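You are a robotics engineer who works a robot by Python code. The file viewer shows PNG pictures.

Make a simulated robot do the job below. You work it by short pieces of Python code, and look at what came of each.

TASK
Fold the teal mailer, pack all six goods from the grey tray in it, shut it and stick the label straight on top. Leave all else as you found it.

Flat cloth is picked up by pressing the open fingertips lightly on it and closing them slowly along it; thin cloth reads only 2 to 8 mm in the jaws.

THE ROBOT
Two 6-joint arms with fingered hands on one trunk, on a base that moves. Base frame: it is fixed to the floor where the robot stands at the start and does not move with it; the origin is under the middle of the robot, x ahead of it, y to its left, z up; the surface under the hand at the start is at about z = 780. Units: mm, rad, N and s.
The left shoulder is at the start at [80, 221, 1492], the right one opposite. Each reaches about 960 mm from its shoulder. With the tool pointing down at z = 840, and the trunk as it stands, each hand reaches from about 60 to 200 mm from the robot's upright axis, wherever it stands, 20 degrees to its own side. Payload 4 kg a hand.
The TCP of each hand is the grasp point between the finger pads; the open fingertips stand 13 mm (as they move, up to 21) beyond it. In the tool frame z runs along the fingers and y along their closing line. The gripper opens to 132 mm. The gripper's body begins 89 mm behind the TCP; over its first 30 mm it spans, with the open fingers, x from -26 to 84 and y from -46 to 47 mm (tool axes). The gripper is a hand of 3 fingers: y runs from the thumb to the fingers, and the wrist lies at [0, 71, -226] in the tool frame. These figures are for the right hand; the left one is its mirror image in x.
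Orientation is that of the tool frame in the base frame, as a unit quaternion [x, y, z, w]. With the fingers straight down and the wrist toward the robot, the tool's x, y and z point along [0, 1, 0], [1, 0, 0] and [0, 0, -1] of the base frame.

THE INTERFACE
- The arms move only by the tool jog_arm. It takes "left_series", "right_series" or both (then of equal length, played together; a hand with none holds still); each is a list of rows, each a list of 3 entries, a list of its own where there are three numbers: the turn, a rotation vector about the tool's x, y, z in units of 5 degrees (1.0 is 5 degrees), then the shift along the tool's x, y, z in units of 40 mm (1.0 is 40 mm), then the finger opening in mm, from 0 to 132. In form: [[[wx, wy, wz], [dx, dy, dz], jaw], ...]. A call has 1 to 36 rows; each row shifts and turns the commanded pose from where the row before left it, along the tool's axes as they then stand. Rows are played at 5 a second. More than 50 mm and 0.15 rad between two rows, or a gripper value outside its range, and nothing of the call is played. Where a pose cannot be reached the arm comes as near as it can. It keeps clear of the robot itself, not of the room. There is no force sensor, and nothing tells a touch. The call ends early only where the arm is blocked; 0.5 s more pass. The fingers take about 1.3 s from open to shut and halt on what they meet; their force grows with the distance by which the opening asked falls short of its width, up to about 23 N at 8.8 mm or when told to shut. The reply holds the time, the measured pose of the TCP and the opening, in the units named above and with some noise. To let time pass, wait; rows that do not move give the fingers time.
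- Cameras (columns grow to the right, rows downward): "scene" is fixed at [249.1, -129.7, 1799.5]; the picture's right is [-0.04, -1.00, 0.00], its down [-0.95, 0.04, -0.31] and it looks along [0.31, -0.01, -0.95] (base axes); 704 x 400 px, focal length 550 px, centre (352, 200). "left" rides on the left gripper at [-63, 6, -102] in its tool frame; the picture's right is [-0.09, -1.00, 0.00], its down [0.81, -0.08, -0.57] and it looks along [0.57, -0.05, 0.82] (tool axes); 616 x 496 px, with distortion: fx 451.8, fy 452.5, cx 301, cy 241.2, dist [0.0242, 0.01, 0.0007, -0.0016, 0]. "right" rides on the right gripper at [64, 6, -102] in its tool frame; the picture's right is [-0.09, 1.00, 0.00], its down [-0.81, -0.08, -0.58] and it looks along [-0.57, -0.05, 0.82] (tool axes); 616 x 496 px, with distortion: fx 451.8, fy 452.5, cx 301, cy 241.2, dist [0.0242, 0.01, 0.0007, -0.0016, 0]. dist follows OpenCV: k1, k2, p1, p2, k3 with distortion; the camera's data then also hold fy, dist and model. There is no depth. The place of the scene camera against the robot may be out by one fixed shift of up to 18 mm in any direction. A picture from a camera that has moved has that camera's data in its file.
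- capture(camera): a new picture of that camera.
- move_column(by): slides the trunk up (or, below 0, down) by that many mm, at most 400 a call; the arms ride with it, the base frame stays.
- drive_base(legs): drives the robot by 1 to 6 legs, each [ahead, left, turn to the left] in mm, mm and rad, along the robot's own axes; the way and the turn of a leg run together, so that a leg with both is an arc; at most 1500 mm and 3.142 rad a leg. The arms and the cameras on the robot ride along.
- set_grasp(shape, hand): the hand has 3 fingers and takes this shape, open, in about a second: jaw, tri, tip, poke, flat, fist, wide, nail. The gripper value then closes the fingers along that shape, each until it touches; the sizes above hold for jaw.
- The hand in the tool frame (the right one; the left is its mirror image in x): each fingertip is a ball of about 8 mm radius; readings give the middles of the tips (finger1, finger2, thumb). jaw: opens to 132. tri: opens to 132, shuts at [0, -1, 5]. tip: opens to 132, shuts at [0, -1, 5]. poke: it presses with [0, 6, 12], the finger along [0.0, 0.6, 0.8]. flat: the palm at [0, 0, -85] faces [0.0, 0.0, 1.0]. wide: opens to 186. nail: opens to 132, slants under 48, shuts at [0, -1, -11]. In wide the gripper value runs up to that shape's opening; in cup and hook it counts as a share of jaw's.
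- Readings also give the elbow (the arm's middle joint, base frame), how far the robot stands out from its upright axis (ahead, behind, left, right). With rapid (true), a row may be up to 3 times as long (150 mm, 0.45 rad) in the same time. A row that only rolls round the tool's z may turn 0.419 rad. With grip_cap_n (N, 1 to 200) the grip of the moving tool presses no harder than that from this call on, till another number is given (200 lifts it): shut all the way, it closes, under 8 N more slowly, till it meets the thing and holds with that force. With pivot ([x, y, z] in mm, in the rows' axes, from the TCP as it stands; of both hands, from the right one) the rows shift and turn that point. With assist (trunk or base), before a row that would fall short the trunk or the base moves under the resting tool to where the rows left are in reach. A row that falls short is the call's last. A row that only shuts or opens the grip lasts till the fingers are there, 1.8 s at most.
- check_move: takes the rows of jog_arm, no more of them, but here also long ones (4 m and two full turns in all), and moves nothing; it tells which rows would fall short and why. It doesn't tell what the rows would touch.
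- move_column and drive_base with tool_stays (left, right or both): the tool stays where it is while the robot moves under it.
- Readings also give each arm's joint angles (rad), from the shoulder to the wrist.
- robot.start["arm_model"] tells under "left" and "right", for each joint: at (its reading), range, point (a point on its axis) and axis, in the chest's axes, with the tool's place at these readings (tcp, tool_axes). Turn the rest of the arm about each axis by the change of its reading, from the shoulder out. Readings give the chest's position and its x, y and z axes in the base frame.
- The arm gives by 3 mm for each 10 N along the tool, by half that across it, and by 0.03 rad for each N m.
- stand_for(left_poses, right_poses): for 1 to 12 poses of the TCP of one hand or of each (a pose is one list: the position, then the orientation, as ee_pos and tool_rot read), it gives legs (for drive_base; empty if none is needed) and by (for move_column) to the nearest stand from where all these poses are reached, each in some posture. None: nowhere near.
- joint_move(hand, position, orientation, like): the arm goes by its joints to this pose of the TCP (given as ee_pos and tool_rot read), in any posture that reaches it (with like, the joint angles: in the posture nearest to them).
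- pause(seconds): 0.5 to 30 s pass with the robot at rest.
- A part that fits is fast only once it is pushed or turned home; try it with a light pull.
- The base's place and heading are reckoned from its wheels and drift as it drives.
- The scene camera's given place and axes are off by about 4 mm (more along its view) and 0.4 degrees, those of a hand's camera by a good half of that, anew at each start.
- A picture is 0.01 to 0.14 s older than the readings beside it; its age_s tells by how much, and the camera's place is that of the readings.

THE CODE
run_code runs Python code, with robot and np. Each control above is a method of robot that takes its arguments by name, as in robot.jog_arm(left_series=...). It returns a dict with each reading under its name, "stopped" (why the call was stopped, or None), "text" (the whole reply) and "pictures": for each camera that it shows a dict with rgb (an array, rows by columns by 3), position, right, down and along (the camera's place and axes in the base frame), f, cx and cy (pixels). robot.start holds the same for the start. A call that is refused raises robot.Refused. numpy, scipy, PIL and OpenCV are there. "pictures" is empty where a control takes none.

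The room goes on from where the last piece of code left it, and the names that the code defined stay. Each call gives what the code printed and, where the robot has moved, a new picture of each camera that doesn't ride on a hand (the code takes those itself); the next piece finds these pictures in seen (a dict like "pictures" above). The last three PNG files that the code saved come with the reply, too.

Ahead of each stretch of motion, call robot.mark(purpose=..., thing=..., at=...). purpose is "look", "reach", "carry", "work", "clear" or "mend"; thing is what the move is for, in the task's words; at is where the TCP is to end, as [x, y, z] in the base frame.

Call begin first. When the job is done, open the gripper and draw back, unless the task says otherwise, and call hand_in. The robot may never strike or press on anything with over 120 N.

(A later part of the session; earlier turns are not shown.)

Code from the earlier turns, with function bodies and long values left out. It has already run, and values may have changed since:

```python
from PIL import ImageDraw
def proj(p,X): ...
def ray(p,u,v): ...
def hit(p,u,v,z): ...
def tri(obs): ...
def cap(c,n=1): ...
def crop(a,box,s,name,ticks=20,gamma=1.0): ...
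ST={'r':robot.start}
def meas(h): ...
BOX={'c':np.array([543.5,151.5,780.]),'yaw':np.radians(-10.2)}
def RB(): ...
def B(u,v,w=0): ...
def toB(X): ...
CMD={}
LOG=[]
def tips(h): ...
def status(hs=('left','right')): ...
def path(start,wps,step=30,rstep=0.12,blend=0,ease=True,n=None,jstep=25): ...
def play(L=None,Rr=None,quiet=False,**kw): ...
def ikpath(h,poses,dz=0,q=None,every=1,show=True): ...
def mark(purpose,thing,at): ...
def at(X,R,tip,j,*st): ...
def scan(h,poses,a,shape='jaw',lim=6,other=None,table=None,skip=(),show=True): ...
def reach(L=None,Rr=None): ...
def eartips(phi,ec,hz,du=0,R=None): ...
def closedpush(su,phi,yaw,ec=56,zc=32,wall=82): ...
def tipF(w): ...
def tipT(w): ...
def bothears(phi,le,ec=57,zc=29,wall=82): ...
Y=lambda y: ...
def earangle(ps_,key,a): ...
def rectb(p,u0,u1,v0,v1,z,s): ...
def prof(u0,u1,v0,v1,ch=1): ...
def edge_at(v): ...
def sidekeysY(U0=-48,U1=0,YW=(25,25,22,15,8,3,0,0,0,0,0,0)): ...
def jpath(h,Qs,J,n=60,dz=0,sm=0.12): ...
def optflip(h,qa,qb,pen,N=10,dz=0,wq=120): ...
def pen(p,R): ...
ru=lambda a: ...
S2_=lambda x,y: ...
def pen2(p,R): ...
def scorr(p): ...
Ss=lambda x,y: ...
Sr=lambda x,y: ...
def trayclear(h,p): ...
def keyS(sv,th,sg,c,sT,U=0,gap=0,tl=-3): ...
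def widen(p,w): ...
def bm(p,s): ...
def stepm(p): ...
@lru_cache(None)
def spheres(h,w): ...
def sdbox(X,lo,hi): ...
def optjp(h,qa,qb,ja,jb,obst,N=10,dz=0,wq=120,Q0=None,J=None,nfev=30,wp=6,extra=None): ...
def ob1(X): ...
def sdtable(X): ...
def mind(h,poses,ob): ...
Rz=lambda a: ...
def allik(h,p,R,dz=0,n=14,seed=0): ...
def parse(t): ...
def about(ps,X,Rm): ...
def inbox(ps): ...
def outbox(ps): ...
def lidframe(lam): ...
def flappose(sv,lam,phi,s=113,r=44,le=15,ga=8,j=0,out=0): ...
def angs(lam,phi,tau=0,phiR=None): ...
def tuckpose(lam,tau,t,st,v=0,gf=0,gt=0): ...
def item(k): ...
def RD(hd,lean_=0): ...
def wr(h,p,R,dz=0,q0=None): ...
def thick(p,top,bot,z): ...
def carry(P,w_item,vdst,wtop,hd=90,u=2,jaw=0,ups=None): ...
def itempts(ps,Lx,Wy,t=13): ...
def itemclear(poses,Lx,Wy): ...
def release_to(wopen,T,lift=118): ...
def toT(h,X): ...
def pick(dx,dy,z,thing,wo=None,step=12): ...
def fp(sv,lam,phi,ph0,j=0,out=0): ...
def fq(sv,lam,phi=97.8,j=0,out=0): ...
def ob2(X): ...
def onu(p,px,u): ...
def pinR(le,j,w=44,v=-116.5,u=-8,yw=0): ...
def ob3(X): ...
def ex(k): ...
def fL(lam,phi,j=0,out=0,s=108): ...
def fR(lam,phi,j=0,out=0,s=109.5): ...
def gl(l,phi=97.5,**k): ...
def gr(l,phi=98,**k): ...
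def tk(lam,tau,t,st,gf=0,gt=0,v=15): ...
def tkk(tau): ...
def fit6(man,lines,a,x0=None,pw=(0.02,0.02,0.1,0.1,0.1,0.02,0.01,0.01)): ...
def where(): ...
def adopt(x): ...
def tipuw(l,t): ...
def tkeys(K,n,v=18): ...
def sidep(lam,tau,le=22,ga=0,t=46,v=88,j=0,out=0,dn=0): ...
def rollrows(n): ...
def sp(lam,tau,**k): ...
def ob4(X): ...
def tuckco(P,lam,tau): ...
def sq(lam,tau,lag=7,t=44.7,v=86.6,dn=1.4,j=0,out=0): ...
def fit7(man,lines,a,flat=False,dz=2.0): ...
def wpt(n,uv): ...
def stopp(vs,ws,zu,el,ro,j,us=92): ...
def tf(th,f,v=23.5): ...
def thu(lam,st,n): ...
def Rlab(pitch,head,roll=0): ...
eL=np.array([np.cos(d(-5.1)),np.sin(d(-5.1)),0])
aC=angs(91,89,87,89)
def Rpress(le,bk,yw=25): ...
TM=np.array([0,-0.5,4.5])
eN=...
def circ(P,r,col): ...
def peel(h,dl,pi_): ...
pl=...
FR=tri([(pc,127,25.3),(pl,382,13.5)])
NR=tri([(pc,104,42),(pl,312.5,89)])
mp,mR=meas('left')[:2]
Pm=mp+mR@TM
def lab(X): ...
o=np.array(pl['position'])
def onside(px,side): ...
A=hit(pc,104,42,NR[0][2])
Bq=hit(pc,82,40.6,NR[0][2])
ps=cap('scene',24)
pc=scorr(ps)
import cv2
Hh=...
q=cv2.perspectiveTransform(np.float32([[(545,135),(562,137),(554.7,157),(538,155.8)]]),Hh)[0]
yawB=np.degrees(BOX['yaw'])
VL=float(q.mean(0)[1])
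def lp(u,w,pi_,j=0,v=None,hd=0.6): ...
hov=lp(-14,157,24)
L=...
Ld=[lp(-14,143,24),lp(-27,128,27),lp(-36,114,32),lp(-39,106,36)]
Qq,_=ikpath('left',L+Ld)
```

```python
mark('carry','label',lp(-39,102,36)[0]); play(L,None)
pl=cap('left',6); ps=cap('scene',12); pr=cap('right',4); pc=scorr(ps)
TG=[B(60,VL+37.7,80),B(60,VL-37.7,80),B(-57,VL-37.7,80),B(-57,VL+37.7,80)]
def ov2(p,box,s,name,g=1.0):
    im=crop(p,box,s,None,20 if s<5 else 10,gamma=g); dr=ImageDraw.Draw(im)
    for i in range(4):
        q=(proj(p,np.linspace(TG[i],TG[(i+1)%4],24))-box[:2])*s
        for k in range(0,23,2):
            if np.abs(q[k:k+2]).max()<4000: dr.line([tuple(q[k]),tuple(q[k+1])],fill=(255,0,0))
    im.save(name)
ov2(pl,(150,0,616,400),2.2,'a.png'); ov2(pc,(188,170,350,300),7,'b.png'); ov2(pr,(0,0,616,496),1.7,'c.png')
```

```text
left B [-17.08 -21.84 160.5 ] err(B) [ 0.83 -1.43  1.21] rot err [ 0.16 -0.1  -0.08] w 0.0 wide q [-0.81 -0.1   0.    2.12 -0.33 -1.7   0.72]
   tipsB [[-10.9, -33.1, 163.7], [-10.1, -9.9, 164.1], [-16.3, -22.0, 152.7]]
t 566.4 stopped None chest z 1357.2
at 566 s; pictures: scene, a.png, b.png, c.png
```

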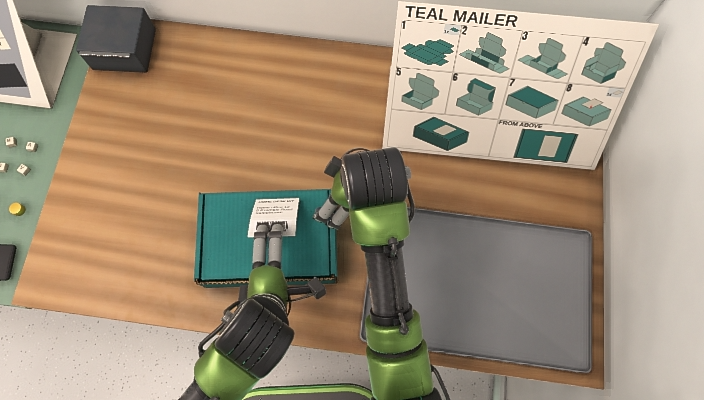

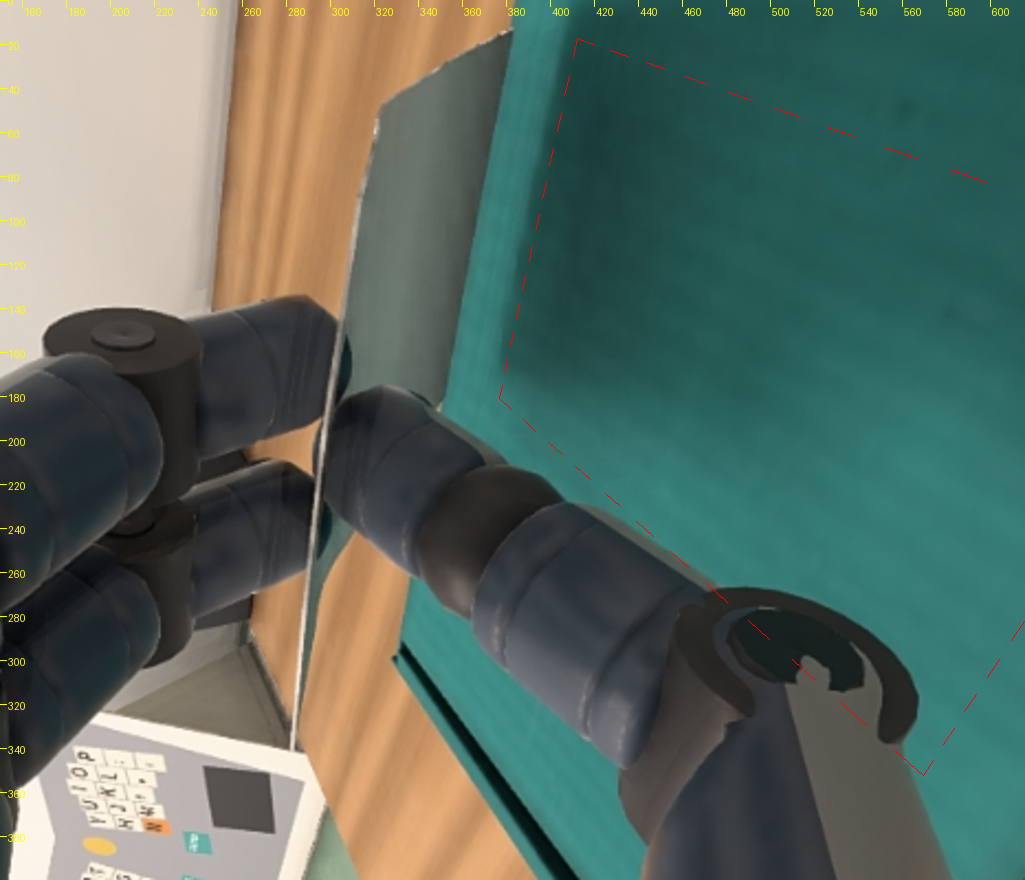

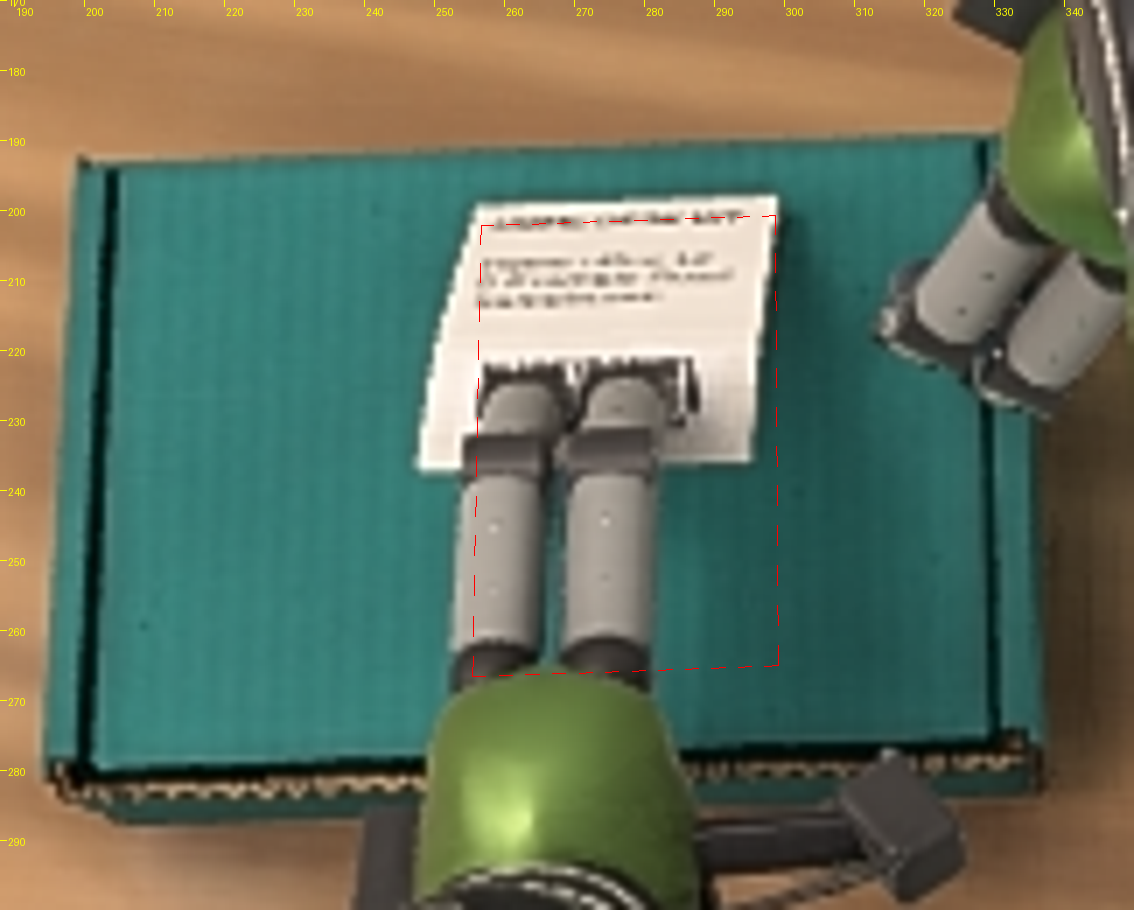

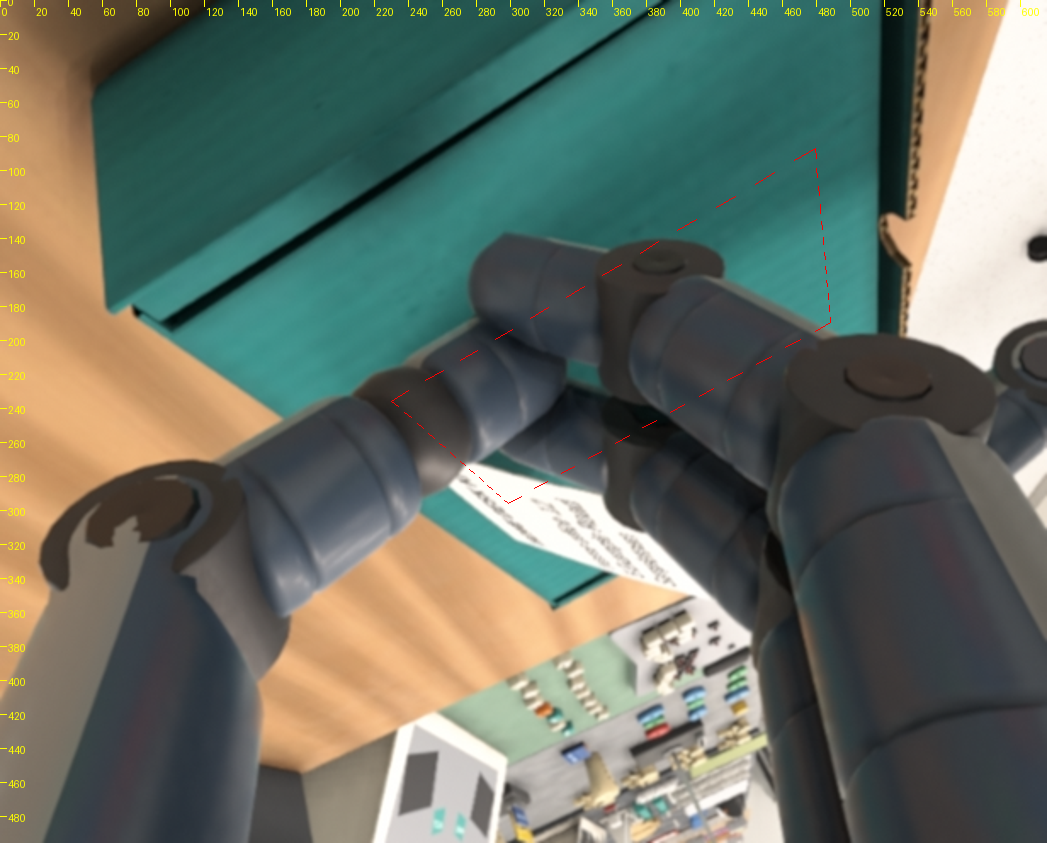

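```python
FR=tri([(pc,299,197.7),(pl,383,13.5)]); print(toB(FR[0]),FR[1])
wf=toB(FR[0])[2]
C4=[toB(hit(pc,256,199,780+wf)),toB(hit(pc,299,197.7,780+wf)),toB(hit(pc,295.2,235.7,780+165.5)),toB(hit(pc,247.5,237,780+165.5))]
print(np.round(C4,1)); 
print('edges',np.degrees(np.arctan2(-(C4[0]-C4[1])[0],(C4[0]-C4[1])[1])),np.degrees(np.arctan2(-(C4[3]-C4[2])[0],(C4[3]-C4[2])[1])),'axis',np.degrees(np.arctan2(*((C4[0]+C4[1]-C4[2]-C4[3])[[1,0]]))))
print(toB(tri([(pc,295.2,235.7),(pl,313,88)])[0]))
```

```text
[ 61.24 -59.39  93.73] [array([-0.2,  0. ]), array([ 0.2, -1. ])]
[[ 61.6  16.4  93.7]
 [ 61.3 -59.7  93.7]
 [-26.5 -59.7 165.5]
 [-25.9  16.4 165.5]]
edges -0.22641894852196134 -0.4425416273228684 axis -0.025813520153142613
[-26.45 -60.04 165.83]
at 566 s; pictures: none, as the robot has not moved
```

```python
VLc=VL+1.0
Wd=[lp(-15.5,144,24,v=VLc),lp(-24,130.5,26,v=VLc),lp(-29,120.5,29,v=VLc),lp(-32.5,110.5,33,v=VLc),lp(-35,102,36,v=VLc)]
L=path(CMD['left'],Wd,step=8,rstep=0.06,blend=0.4)
F1=toT('right',tips('right')[0]); print(F1)
Rp=CMD['right'][1]
def rp(u,v,w,R_=None): return at(B(u,v,w),Rp if R_ is None else R_,F1,0)
Rr=path(CMD['right'],[rp(36,-60,118),rp(42,-21,102)],step=22,blend=0.8)
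Rr=[CMD['right']]*(len(L)+1-len(Rr))+Rr
print(len(L),len(Rr)); scan('left',L,aC,lim=14,other=('right',Rr)); scan('right',Rr+[rp(42,-21,87)],aC,lim=10,other=('left',L))
if reach(L,Rr):
    play(L,Rr)
    pl=cap('left',6); ps=cap('scene',12); pr=cap('right',4); pc=scorr(ps)
    ov2(pl,(150,0,616,400),2.2,'a.png'); ov2(pc,(188,170,350,300),7,'b.png'); ov2(pr,(0,0,616,496),1.7,'c.png')
```

```text
[11.5  2.8  3. ]
9 10
left near: [(8.7, 8, 'thd', 'lid'), (9.3, 8, 'thm', 'F'), (9.5, 8, 'thm', 'lid'), (10.5, 8, 'thm', 'tuck'), (12.5, 8, 'thp', 'F')]
right near: [(-2.5, 10, 'thd', 'lid'), (-0.4, 10, 'f1d', 'lid'), (7.0, 10, 'f2d', 'lid'), (8.5, 10, 'thm', 'lid')]
left B [-38.59 -18.46 105.8 ] err(B) [-0.25  0.95  0.75] rot err [-0.04 -0.11 -0.03] w 0.0 wide q [-0.77 -0.09  0.    2.05 -0.17 -1.78  0.73]
   tipsB [[-31.9, -29.7, 107.7], [-31.1, -6.5, 107.8], [-39.4, -18.7, 98.0]]
right B [ 49.57 -12.17 110.5 ] err(B) [-0.08  1.    3.09] rot err [ 0.2  -0.04 -0.02] w 0.1 jaw q [-0.32  0.28  0.    1.73 -0.03 -1.52 -2.33]
   tipsB [[41.9, -20.0, 105.1], [51.4, 0.2, 113.1], [49.2, -11.4, 109.8]]
t 569.7 stopped None chest z 1357.2
at 570 s; pictures: scene, a.png, b.png, c.png
```

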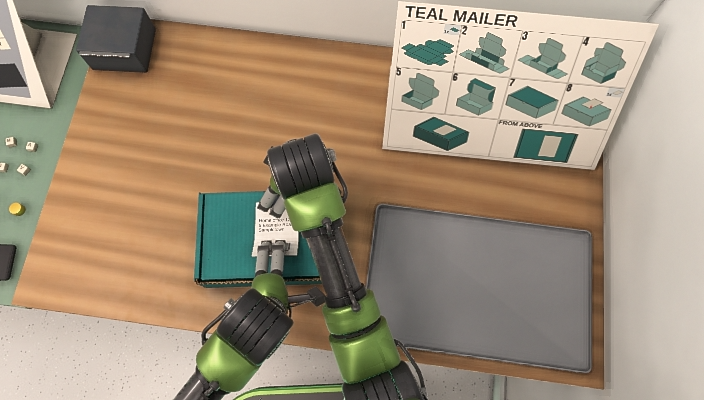

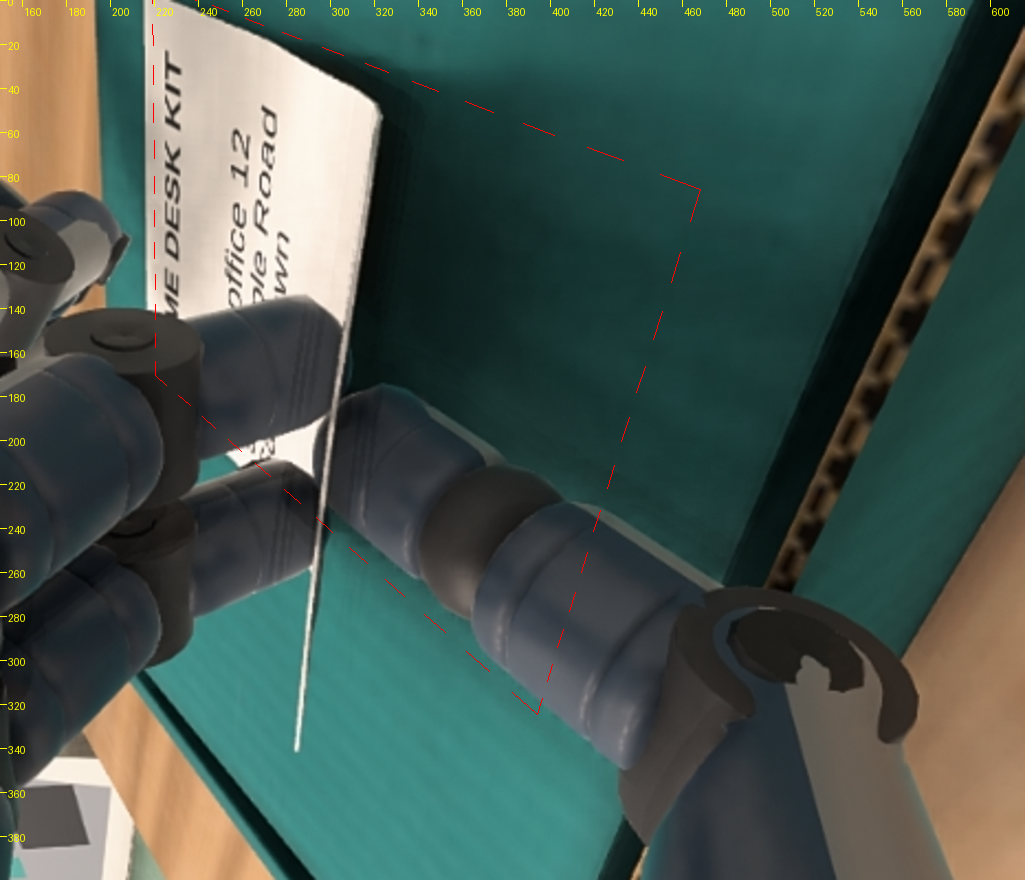

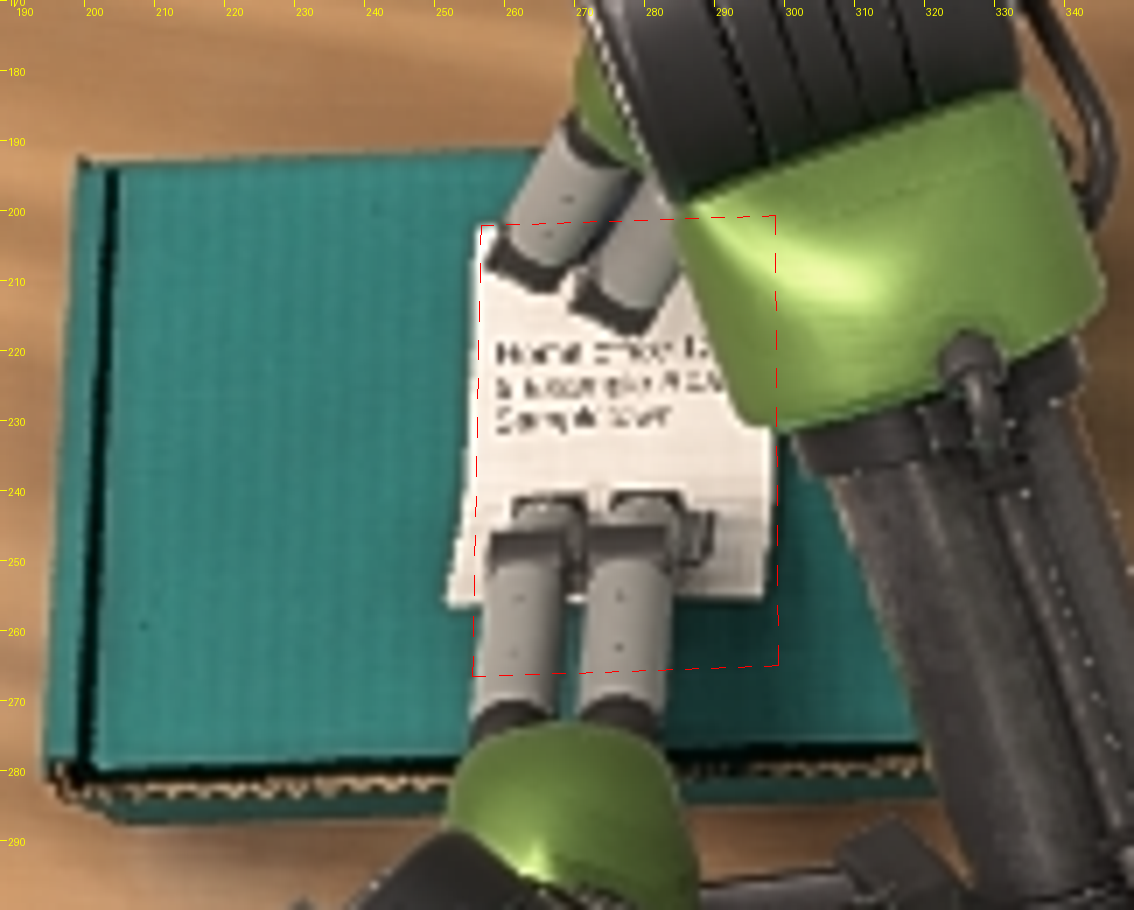

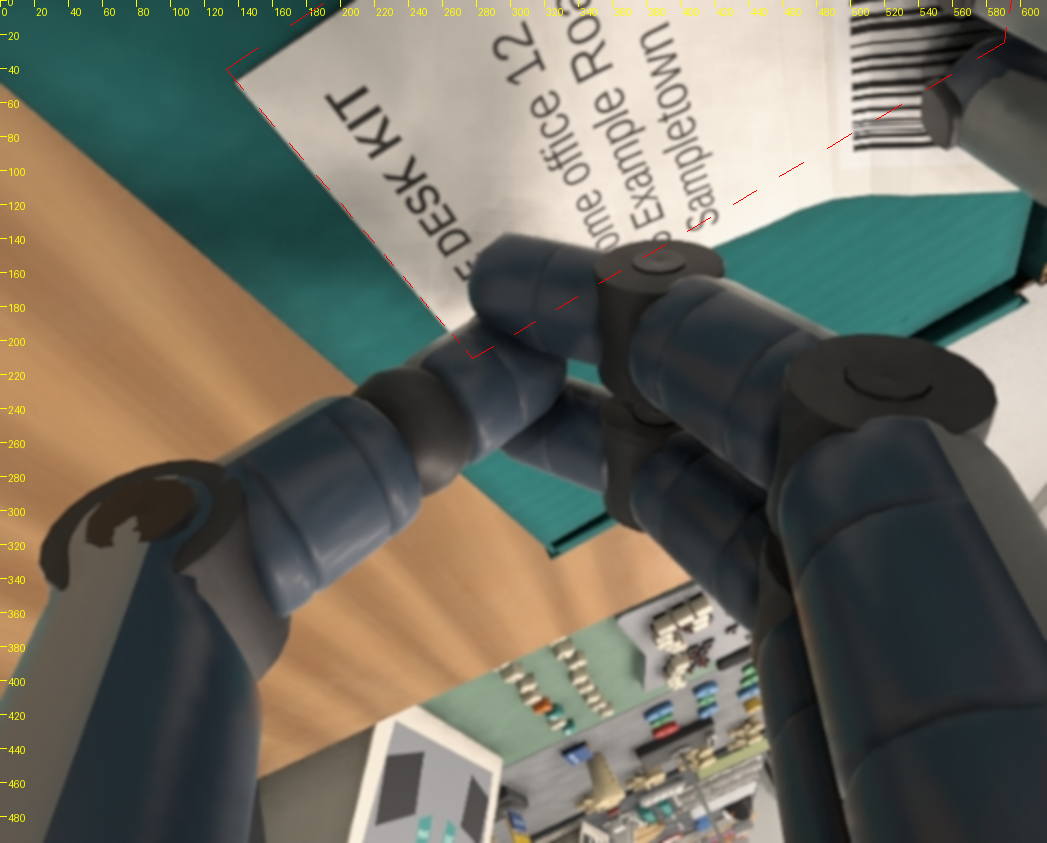

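```python
Rr=path(CMD['right'],[rp(47,-21,92),rp(47,-21,83.5)+[4]],step=8,blend=0.3)
mark('work','label, press it on',Rr[-1][0]); play(None,Rr)
c=CMD['left']; yt=c[1][:,1]; zt=c[1][:,2]
o1=[c[0]+yt*7,c[1],14]; o2=[c[0]+yt*6-zt*16+RB()@np.array([-12,0,0.]),c[1],16]
L=[[c[0]+yt*3,c[1],7],o1]+path(o1,[o2],step=9)
scan('left',L,aC,lim=10,other=('right',[CMD['right']]))
if reach(L,None):
    mark('clear','label',o2[0]); play(L,None); status(['right'])
    pl=cap('left',6); ps=cap('scene',12); pr=cap('right',4); pc=scorr(ps)
    ov2(pl,(100,0,616,400),2.0,'a.png'); ov2(pc,(188,170,350,300),7,'b.png'); ov2(pr,(0,0,616,496),1.5,'c.png')
```

```text
right B [ 55.38 -12.94  96.4 ] err(B) [0.72 0.24 7.49] rot err [ 0.2  -0.04 -0.02] w 0.1 jaw q [-0.31  0.28  0.    1.68 -0.03 -1.48 -2.33]
   tipsB [[47.7, -20.7, 91.0], [57.2, -0.6, 99.0], [55.0, -12.1, 95.7]]
t 570.9 stopped None chest z 1357.2
left near: [(8.3, 0, 'thd', 'lid'), (9.5, 0, 'thm', 'lid'), (9.9, 0, 'thm', 'F'), (26.8, 1, 'f2d', 'Of1p'), (27.7, 1, 'f2m', 'Of1p'), (28.8, 1, 'f2d', 'Of1m'), (29.7, 1, 'f2m', 'Of1m')]
left B [-59.39 -18.87 120.2 ] err(B) [0.37 0.63 0.89] rot err [-0.07 -0.07  0.04] w 13.7 wide q [-0.82 -0.12  0.    2.12 -0.18 -1.83  0.76]
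   tipsB [[-45.8, -30.6, 130.5], [-46.7, -6.8, 129.2], [-64.9, -19.1, 104.6]]
t 573.2 stopped None chest z 1357.1
right B [ 55.58 -13.04  96.  ] err(B) [0.92 0.14 7.09] rot err [ 0.2  -0.04 -0.02] w 0.1 jaw q [-0.31  0.28  0.    1.68 -0.03 -1.48 -2.33]
   tipsB [[47.9, -20.8, 90.6], [57.4, -0.7, 98.6], [55.2, -12.2, 95.3]]
t 573.2 stopped None chest z 1357.1
at 573 s; pictures: scene, a.png, b.png, c.png
```

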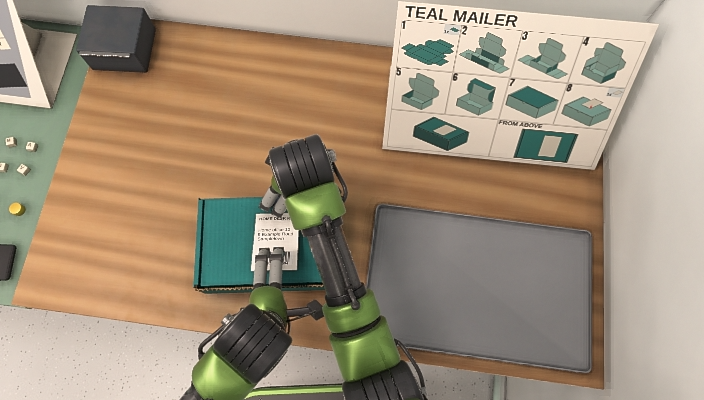

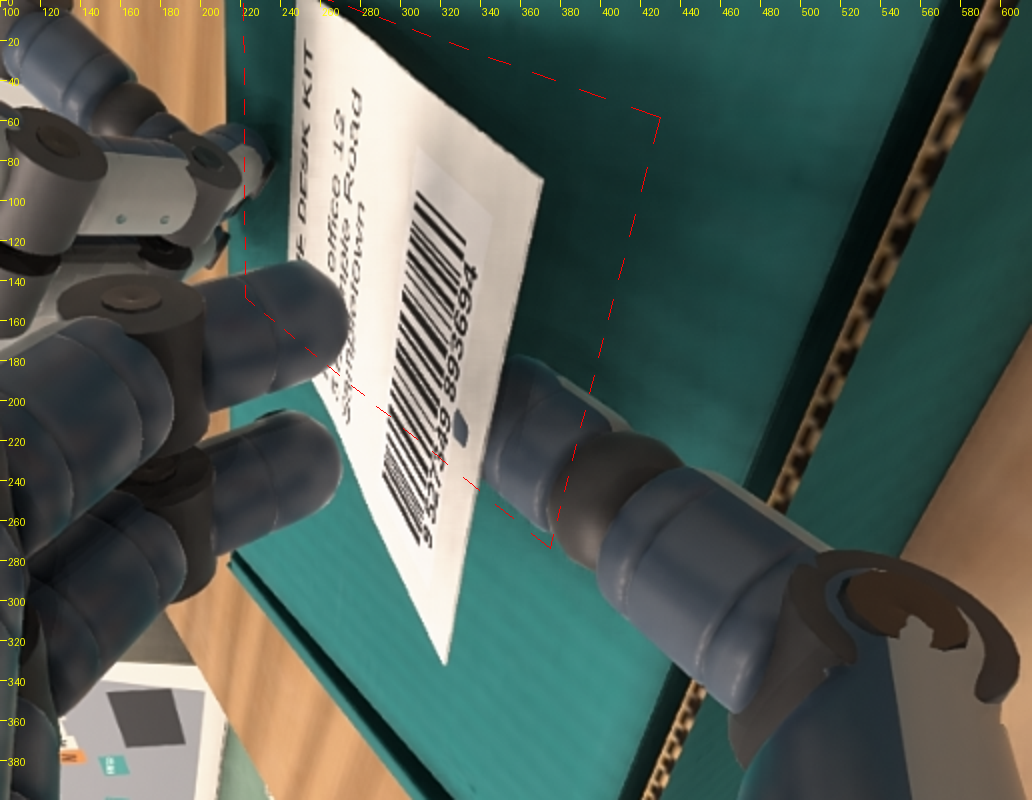

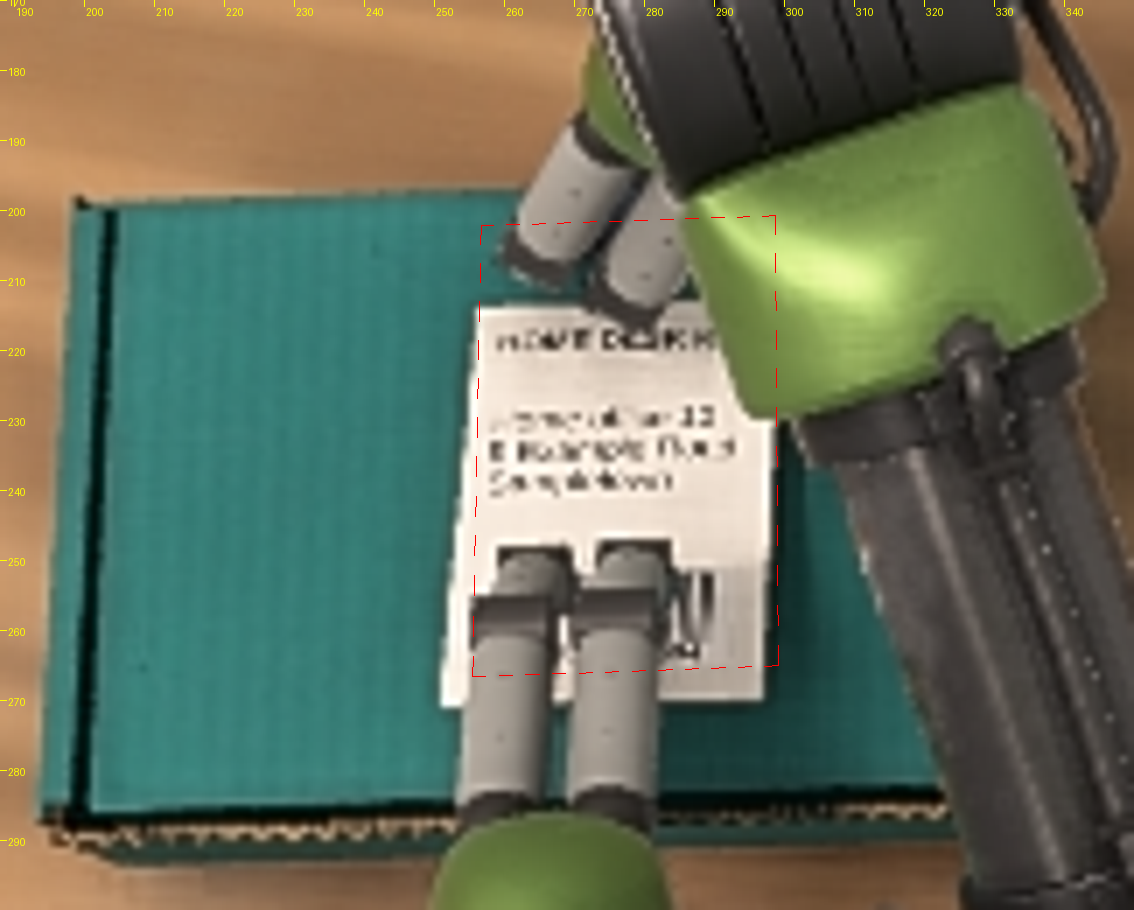

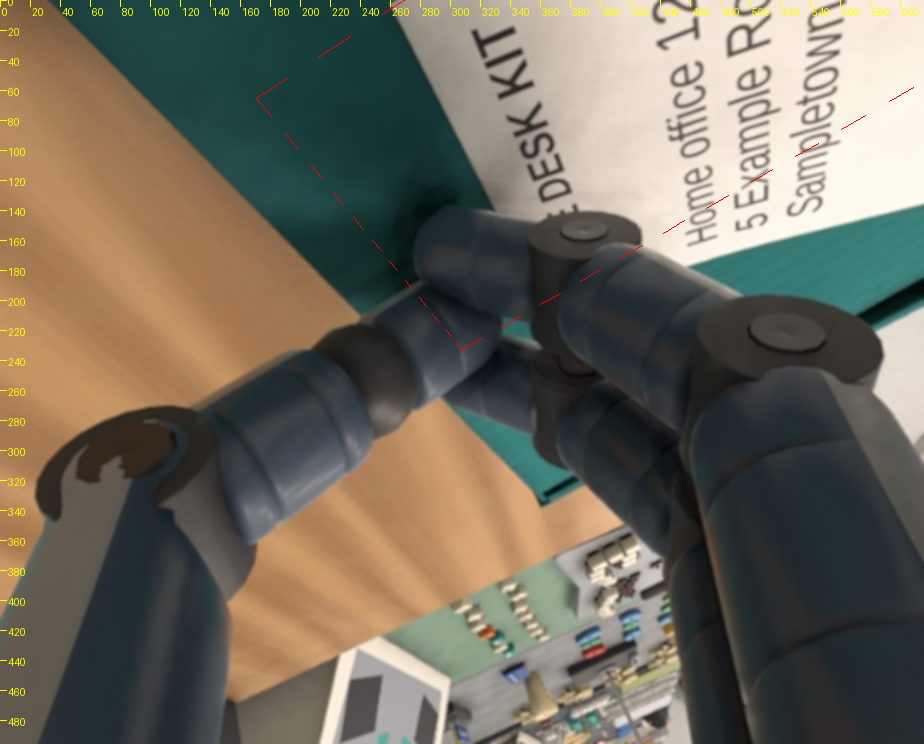

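```python
pl=cap('left',10); crop(pl,(290,150,420,290),9,'a.png',10,gamma=0.7)
print(ST['r']['left_fingertips']); print(LOG[-1][-600:]); print(LOG[-2][-300:])
pr=cap('right',6); crop(pr,(400,0,616,260),4,'b.png',20,gamma=0.7)
```

```text
[[-11.9, 16.2, 4.9], [11.9, 14.8, 5.1], [-0.1, -15.9, 4.7]]
80.0]
right_ee_pos: [555.5, -7.1, 876.0]
right_tool_rot: [-0.543, 0.808, 0.224, 0.045]
right_width: 0.1
right_shape: jaw
right_fingertips: [[11.5, 2.8, 3.0], [-12.2, 3.0, 2.4], [-0.3, 0.4, 1.0]]
right_joint angles: [-0.311, 0.279, 0.0, 1.676, -0.028, -1.478, -2.334]
right_elbow: [214.8, -178.2, 1009.1]
left joints allow a turn about the tool's z of: [0.524, -1.92]
trunk travel left (down, up): [-609.0, 231.0]
robot x, y, heading: [2.0, -1.8, -0.002]
stands out: [626.0, 290.0, 322.0, 311.0]
chest position: [0.2, 0.1, 1357.1]
chest axes: [[1.0, 0.0, -0.0009], [0.0, 1.0, 0.0], [0.0009, 0.0, 1.0]]

right joints allow a turn about the tool's z of: [0.873, -0.524]
trunk travel left (down, up): [-609.0, 231.0]
robot x, y, heading: [2.0, -1.8, -0.002]
stands out: [626.0, 290.0, 322.0, 311.0]
chest position: [0.4, -0.0, 1357.2]
chest axes: [[1.0, 0.0, -0.0011], [0.0, 1.0, 0.0], [0.0011, 0.0, 1.0]]
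at 573 s; pictures: a.png, b.png
```

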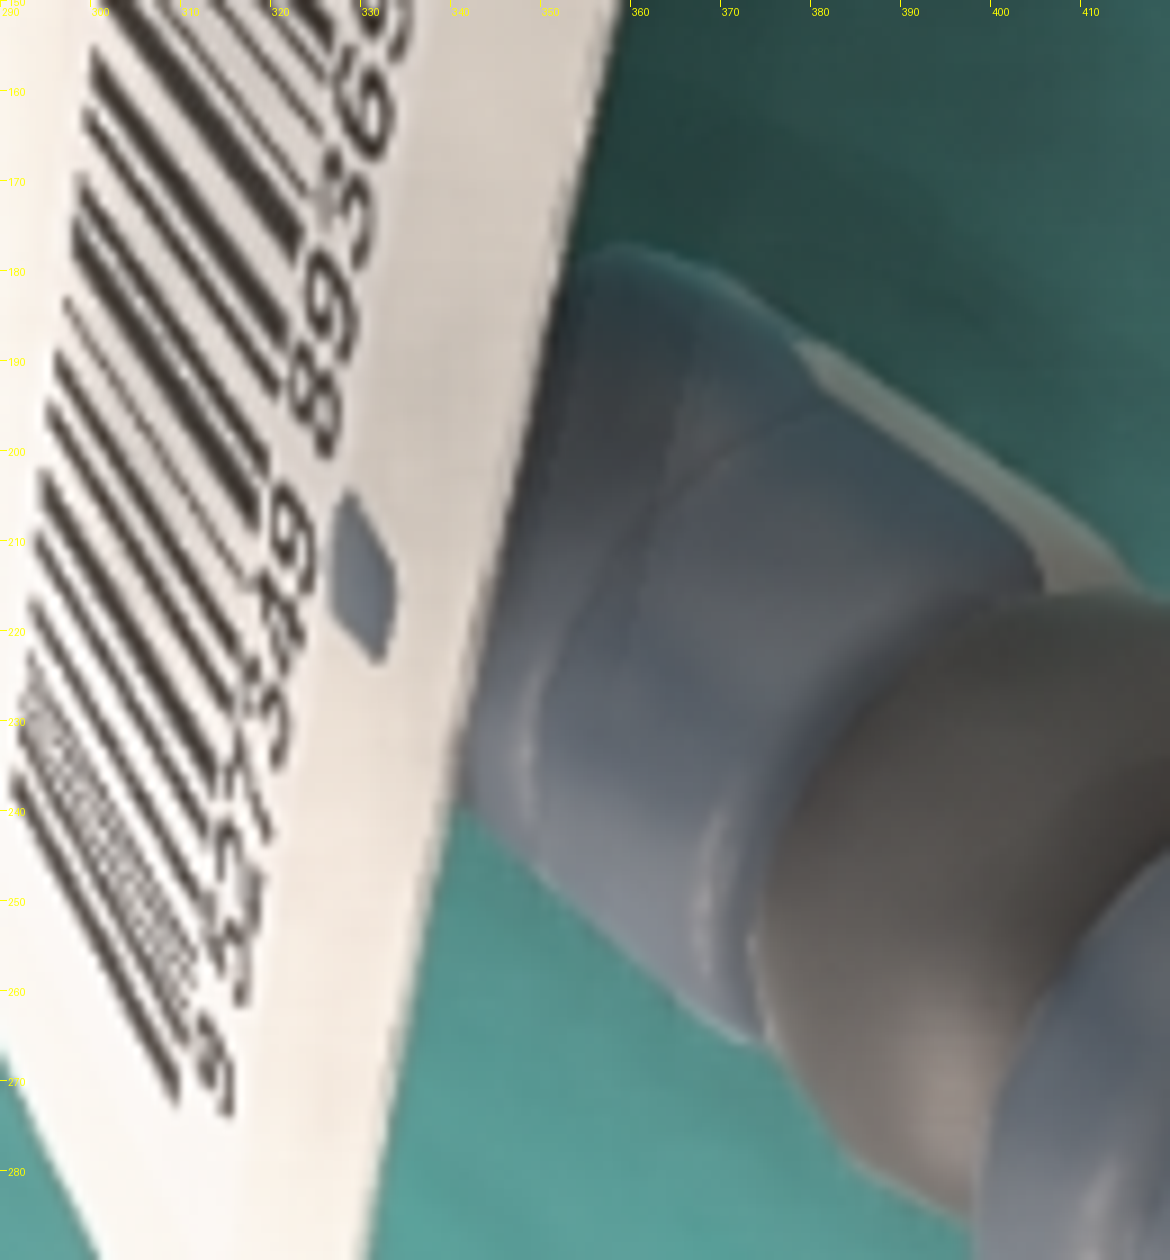

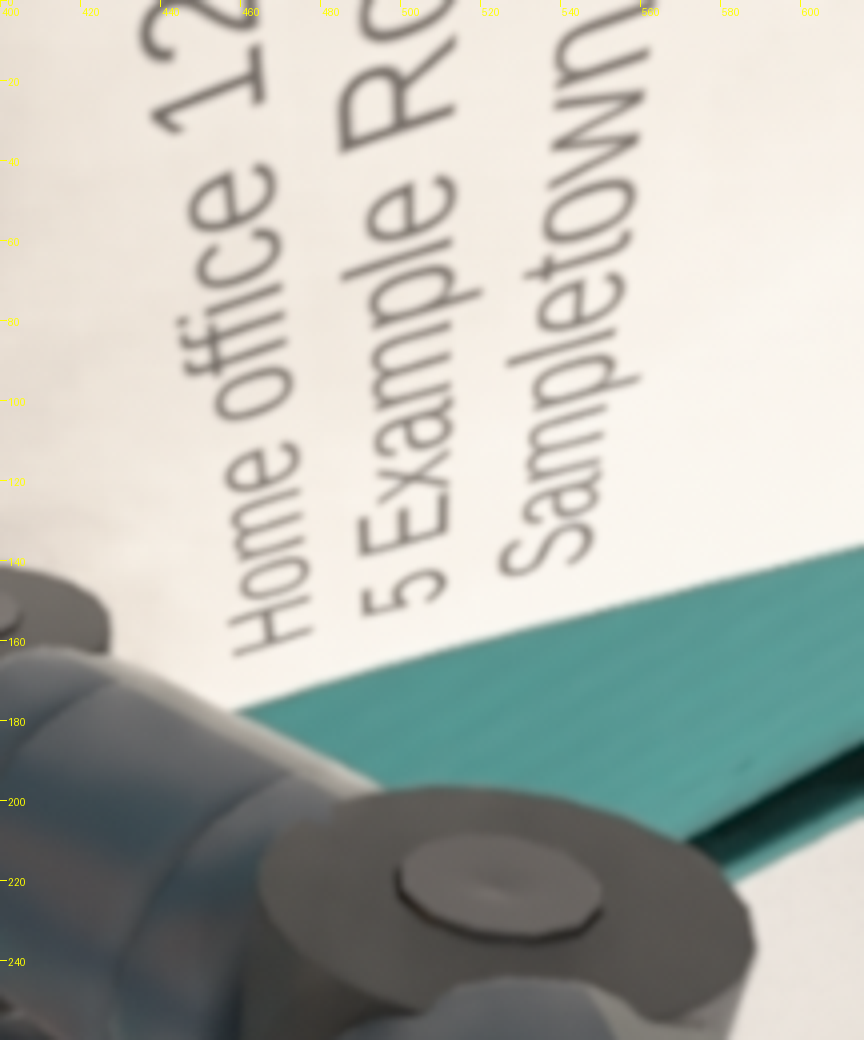

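```python
for nm,px in dict(BL=(199.0,198.8),FL=(194.2,288.3)).items(): print(nm,np.round(toB(hit(pc,*px,861)),1))
print(np.round(toB(hit(pc,215,199.4,859)),1),np.round(toB(hit(pc,258,197.5,859)),1),np.round(toB(hit(pc,206,285.7,859)),1),np.round(toB(hit(pc,318,282.5,859)),1))
adopt([-11.2,0.2,0,0,0,-0.3]); yawB=np.degrees(BOX['yaw'])
c=CMD['left']; yt=c[1][:,1]; zt=c[1][:,2]
p1=c[0]-yt*7+zt*1.5
L=[[c[0]+(p1-c[0])*0.6,c[1],7],[p1,c[1],0],[p1,c[1],0],[p1,c[1],0]]
Rr=path(CMD['right'],[rp(58,-30,100),rp(48,-72,118)],step=20,blend=0.6)
mark('mend','label',lp(-35,102,36)[0])
if reach(L,Rr): play(L,Rr,grip_cap_n=8); print(ST['r']['left_fingertips'])
pl=cap('left',4); crop(pl,(100,0,616,400),2.0,'a.png',20)
```

```text
BL [ 69.9 120.9  81. ]
FL [-90.8 121.   81. ]
[68.4 92.6 79. ] [69.2 15.4 79. ] [-86.8 101.6  79. ] [-88.1 -90.   79. ]
BOX [488.8   6.5 780. ] -0.6
left B [-50.79 -19.55 113.  ] err(B) [0.57 0.45 0.24] rot err [-0.04  0.11 -0.03] w 7.6 wide q [-0.83 -0.13  0.    2.11 -0.18 -1.81  0.77]
   tipsB [[-43.5, -31.8, 117.8], [-44.2, -7.9, 117.7], [-53.3, -19.4, 106.2]]
right B [ 54.58 -62.42 126.2 ] err(B) [-1.04  1.71  2.79] rot err [ 0.26 -0.14 -0.04] w 0.1 jaw q [-0.21  0.24  0.    1.83  0.02 -1.58 -2.42]
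   tipsB [[45.6, -70.3, 120.7], [54.8, -50.0, 127.5], [56.0, -62.0, 123.6]]
t 574.7 stopped None chest z 1356.7
[[-12.4, 8.0, 2.9], [11.5, 7.8, 2.7], [0.2, -7.0, 2.0]]
at 575 s; pictures: scene, a.png
```

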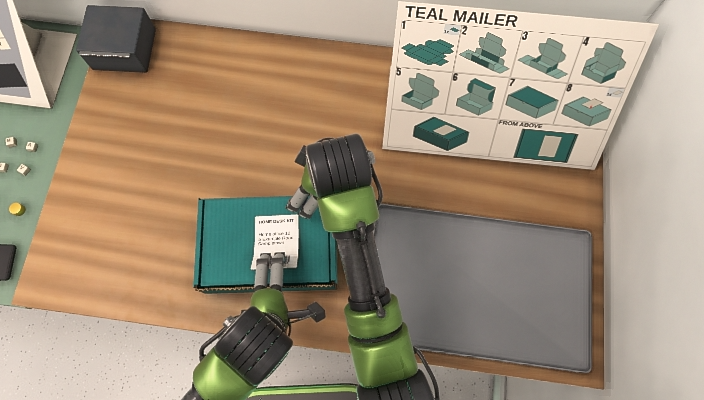

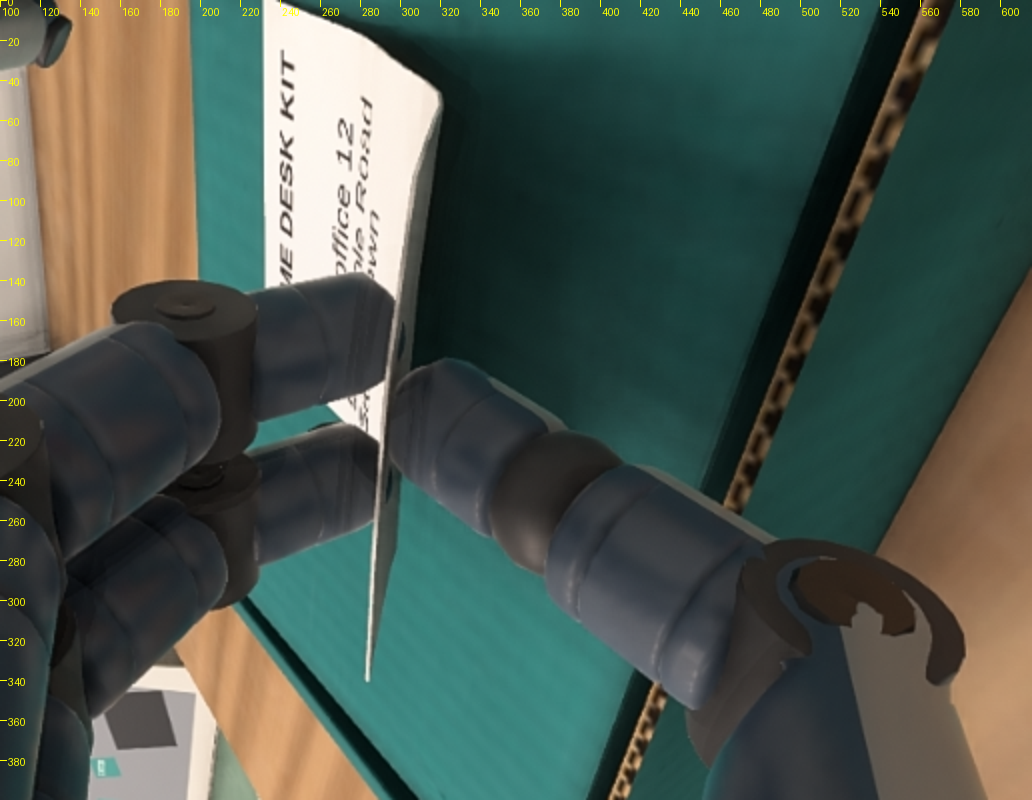

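```python
VLc=VL+0.5
L=path(CMD['left'],[lp(-36,132,30,v=VLc),lp(-16,151,24,v=VLc)],step=14,rstep=0.08,blend=0.8); print(len(L))
if reach(L,None):
    play(L,None); print(ST['r']['left_fingertips'])
    pl=cap('left',6); ps=cap('scene',12); pc=scorr(ps)
    TG=[B(59.5,VL+37.7,80),B(59.5,VL-37.7,80),B(-56,VL-37.7,80),B(-56,VL+37.7,80)]
    ov2(pl,(150,0,616,400),2.2,'a.png'); ov2(pc,(188,170,350,300),7,'b.png')
```

```text
5
left B [-19.98 -20.72 154.  ] err(B) [-0.07 -0.81  0.71] rot err [-0.11 -0.24  0.04] w 7.5 wide q [-0.84 -0.13  0.    2.14 -0.34 -1.68  0.75]
   tipsB [[-14.0, -33.0, 160.2], [-14.5, -9.1, 160.0], [-21.0, -20.5, 146.8]]
t 576.1 stopped None chest z 1356.7
[[-12.4, 8.0, 2.9], [11.5, 7.8, 2.7], [0.2, -7.0, 2.0]]
at 576 s; pictures: scene, a.png, b.png
```

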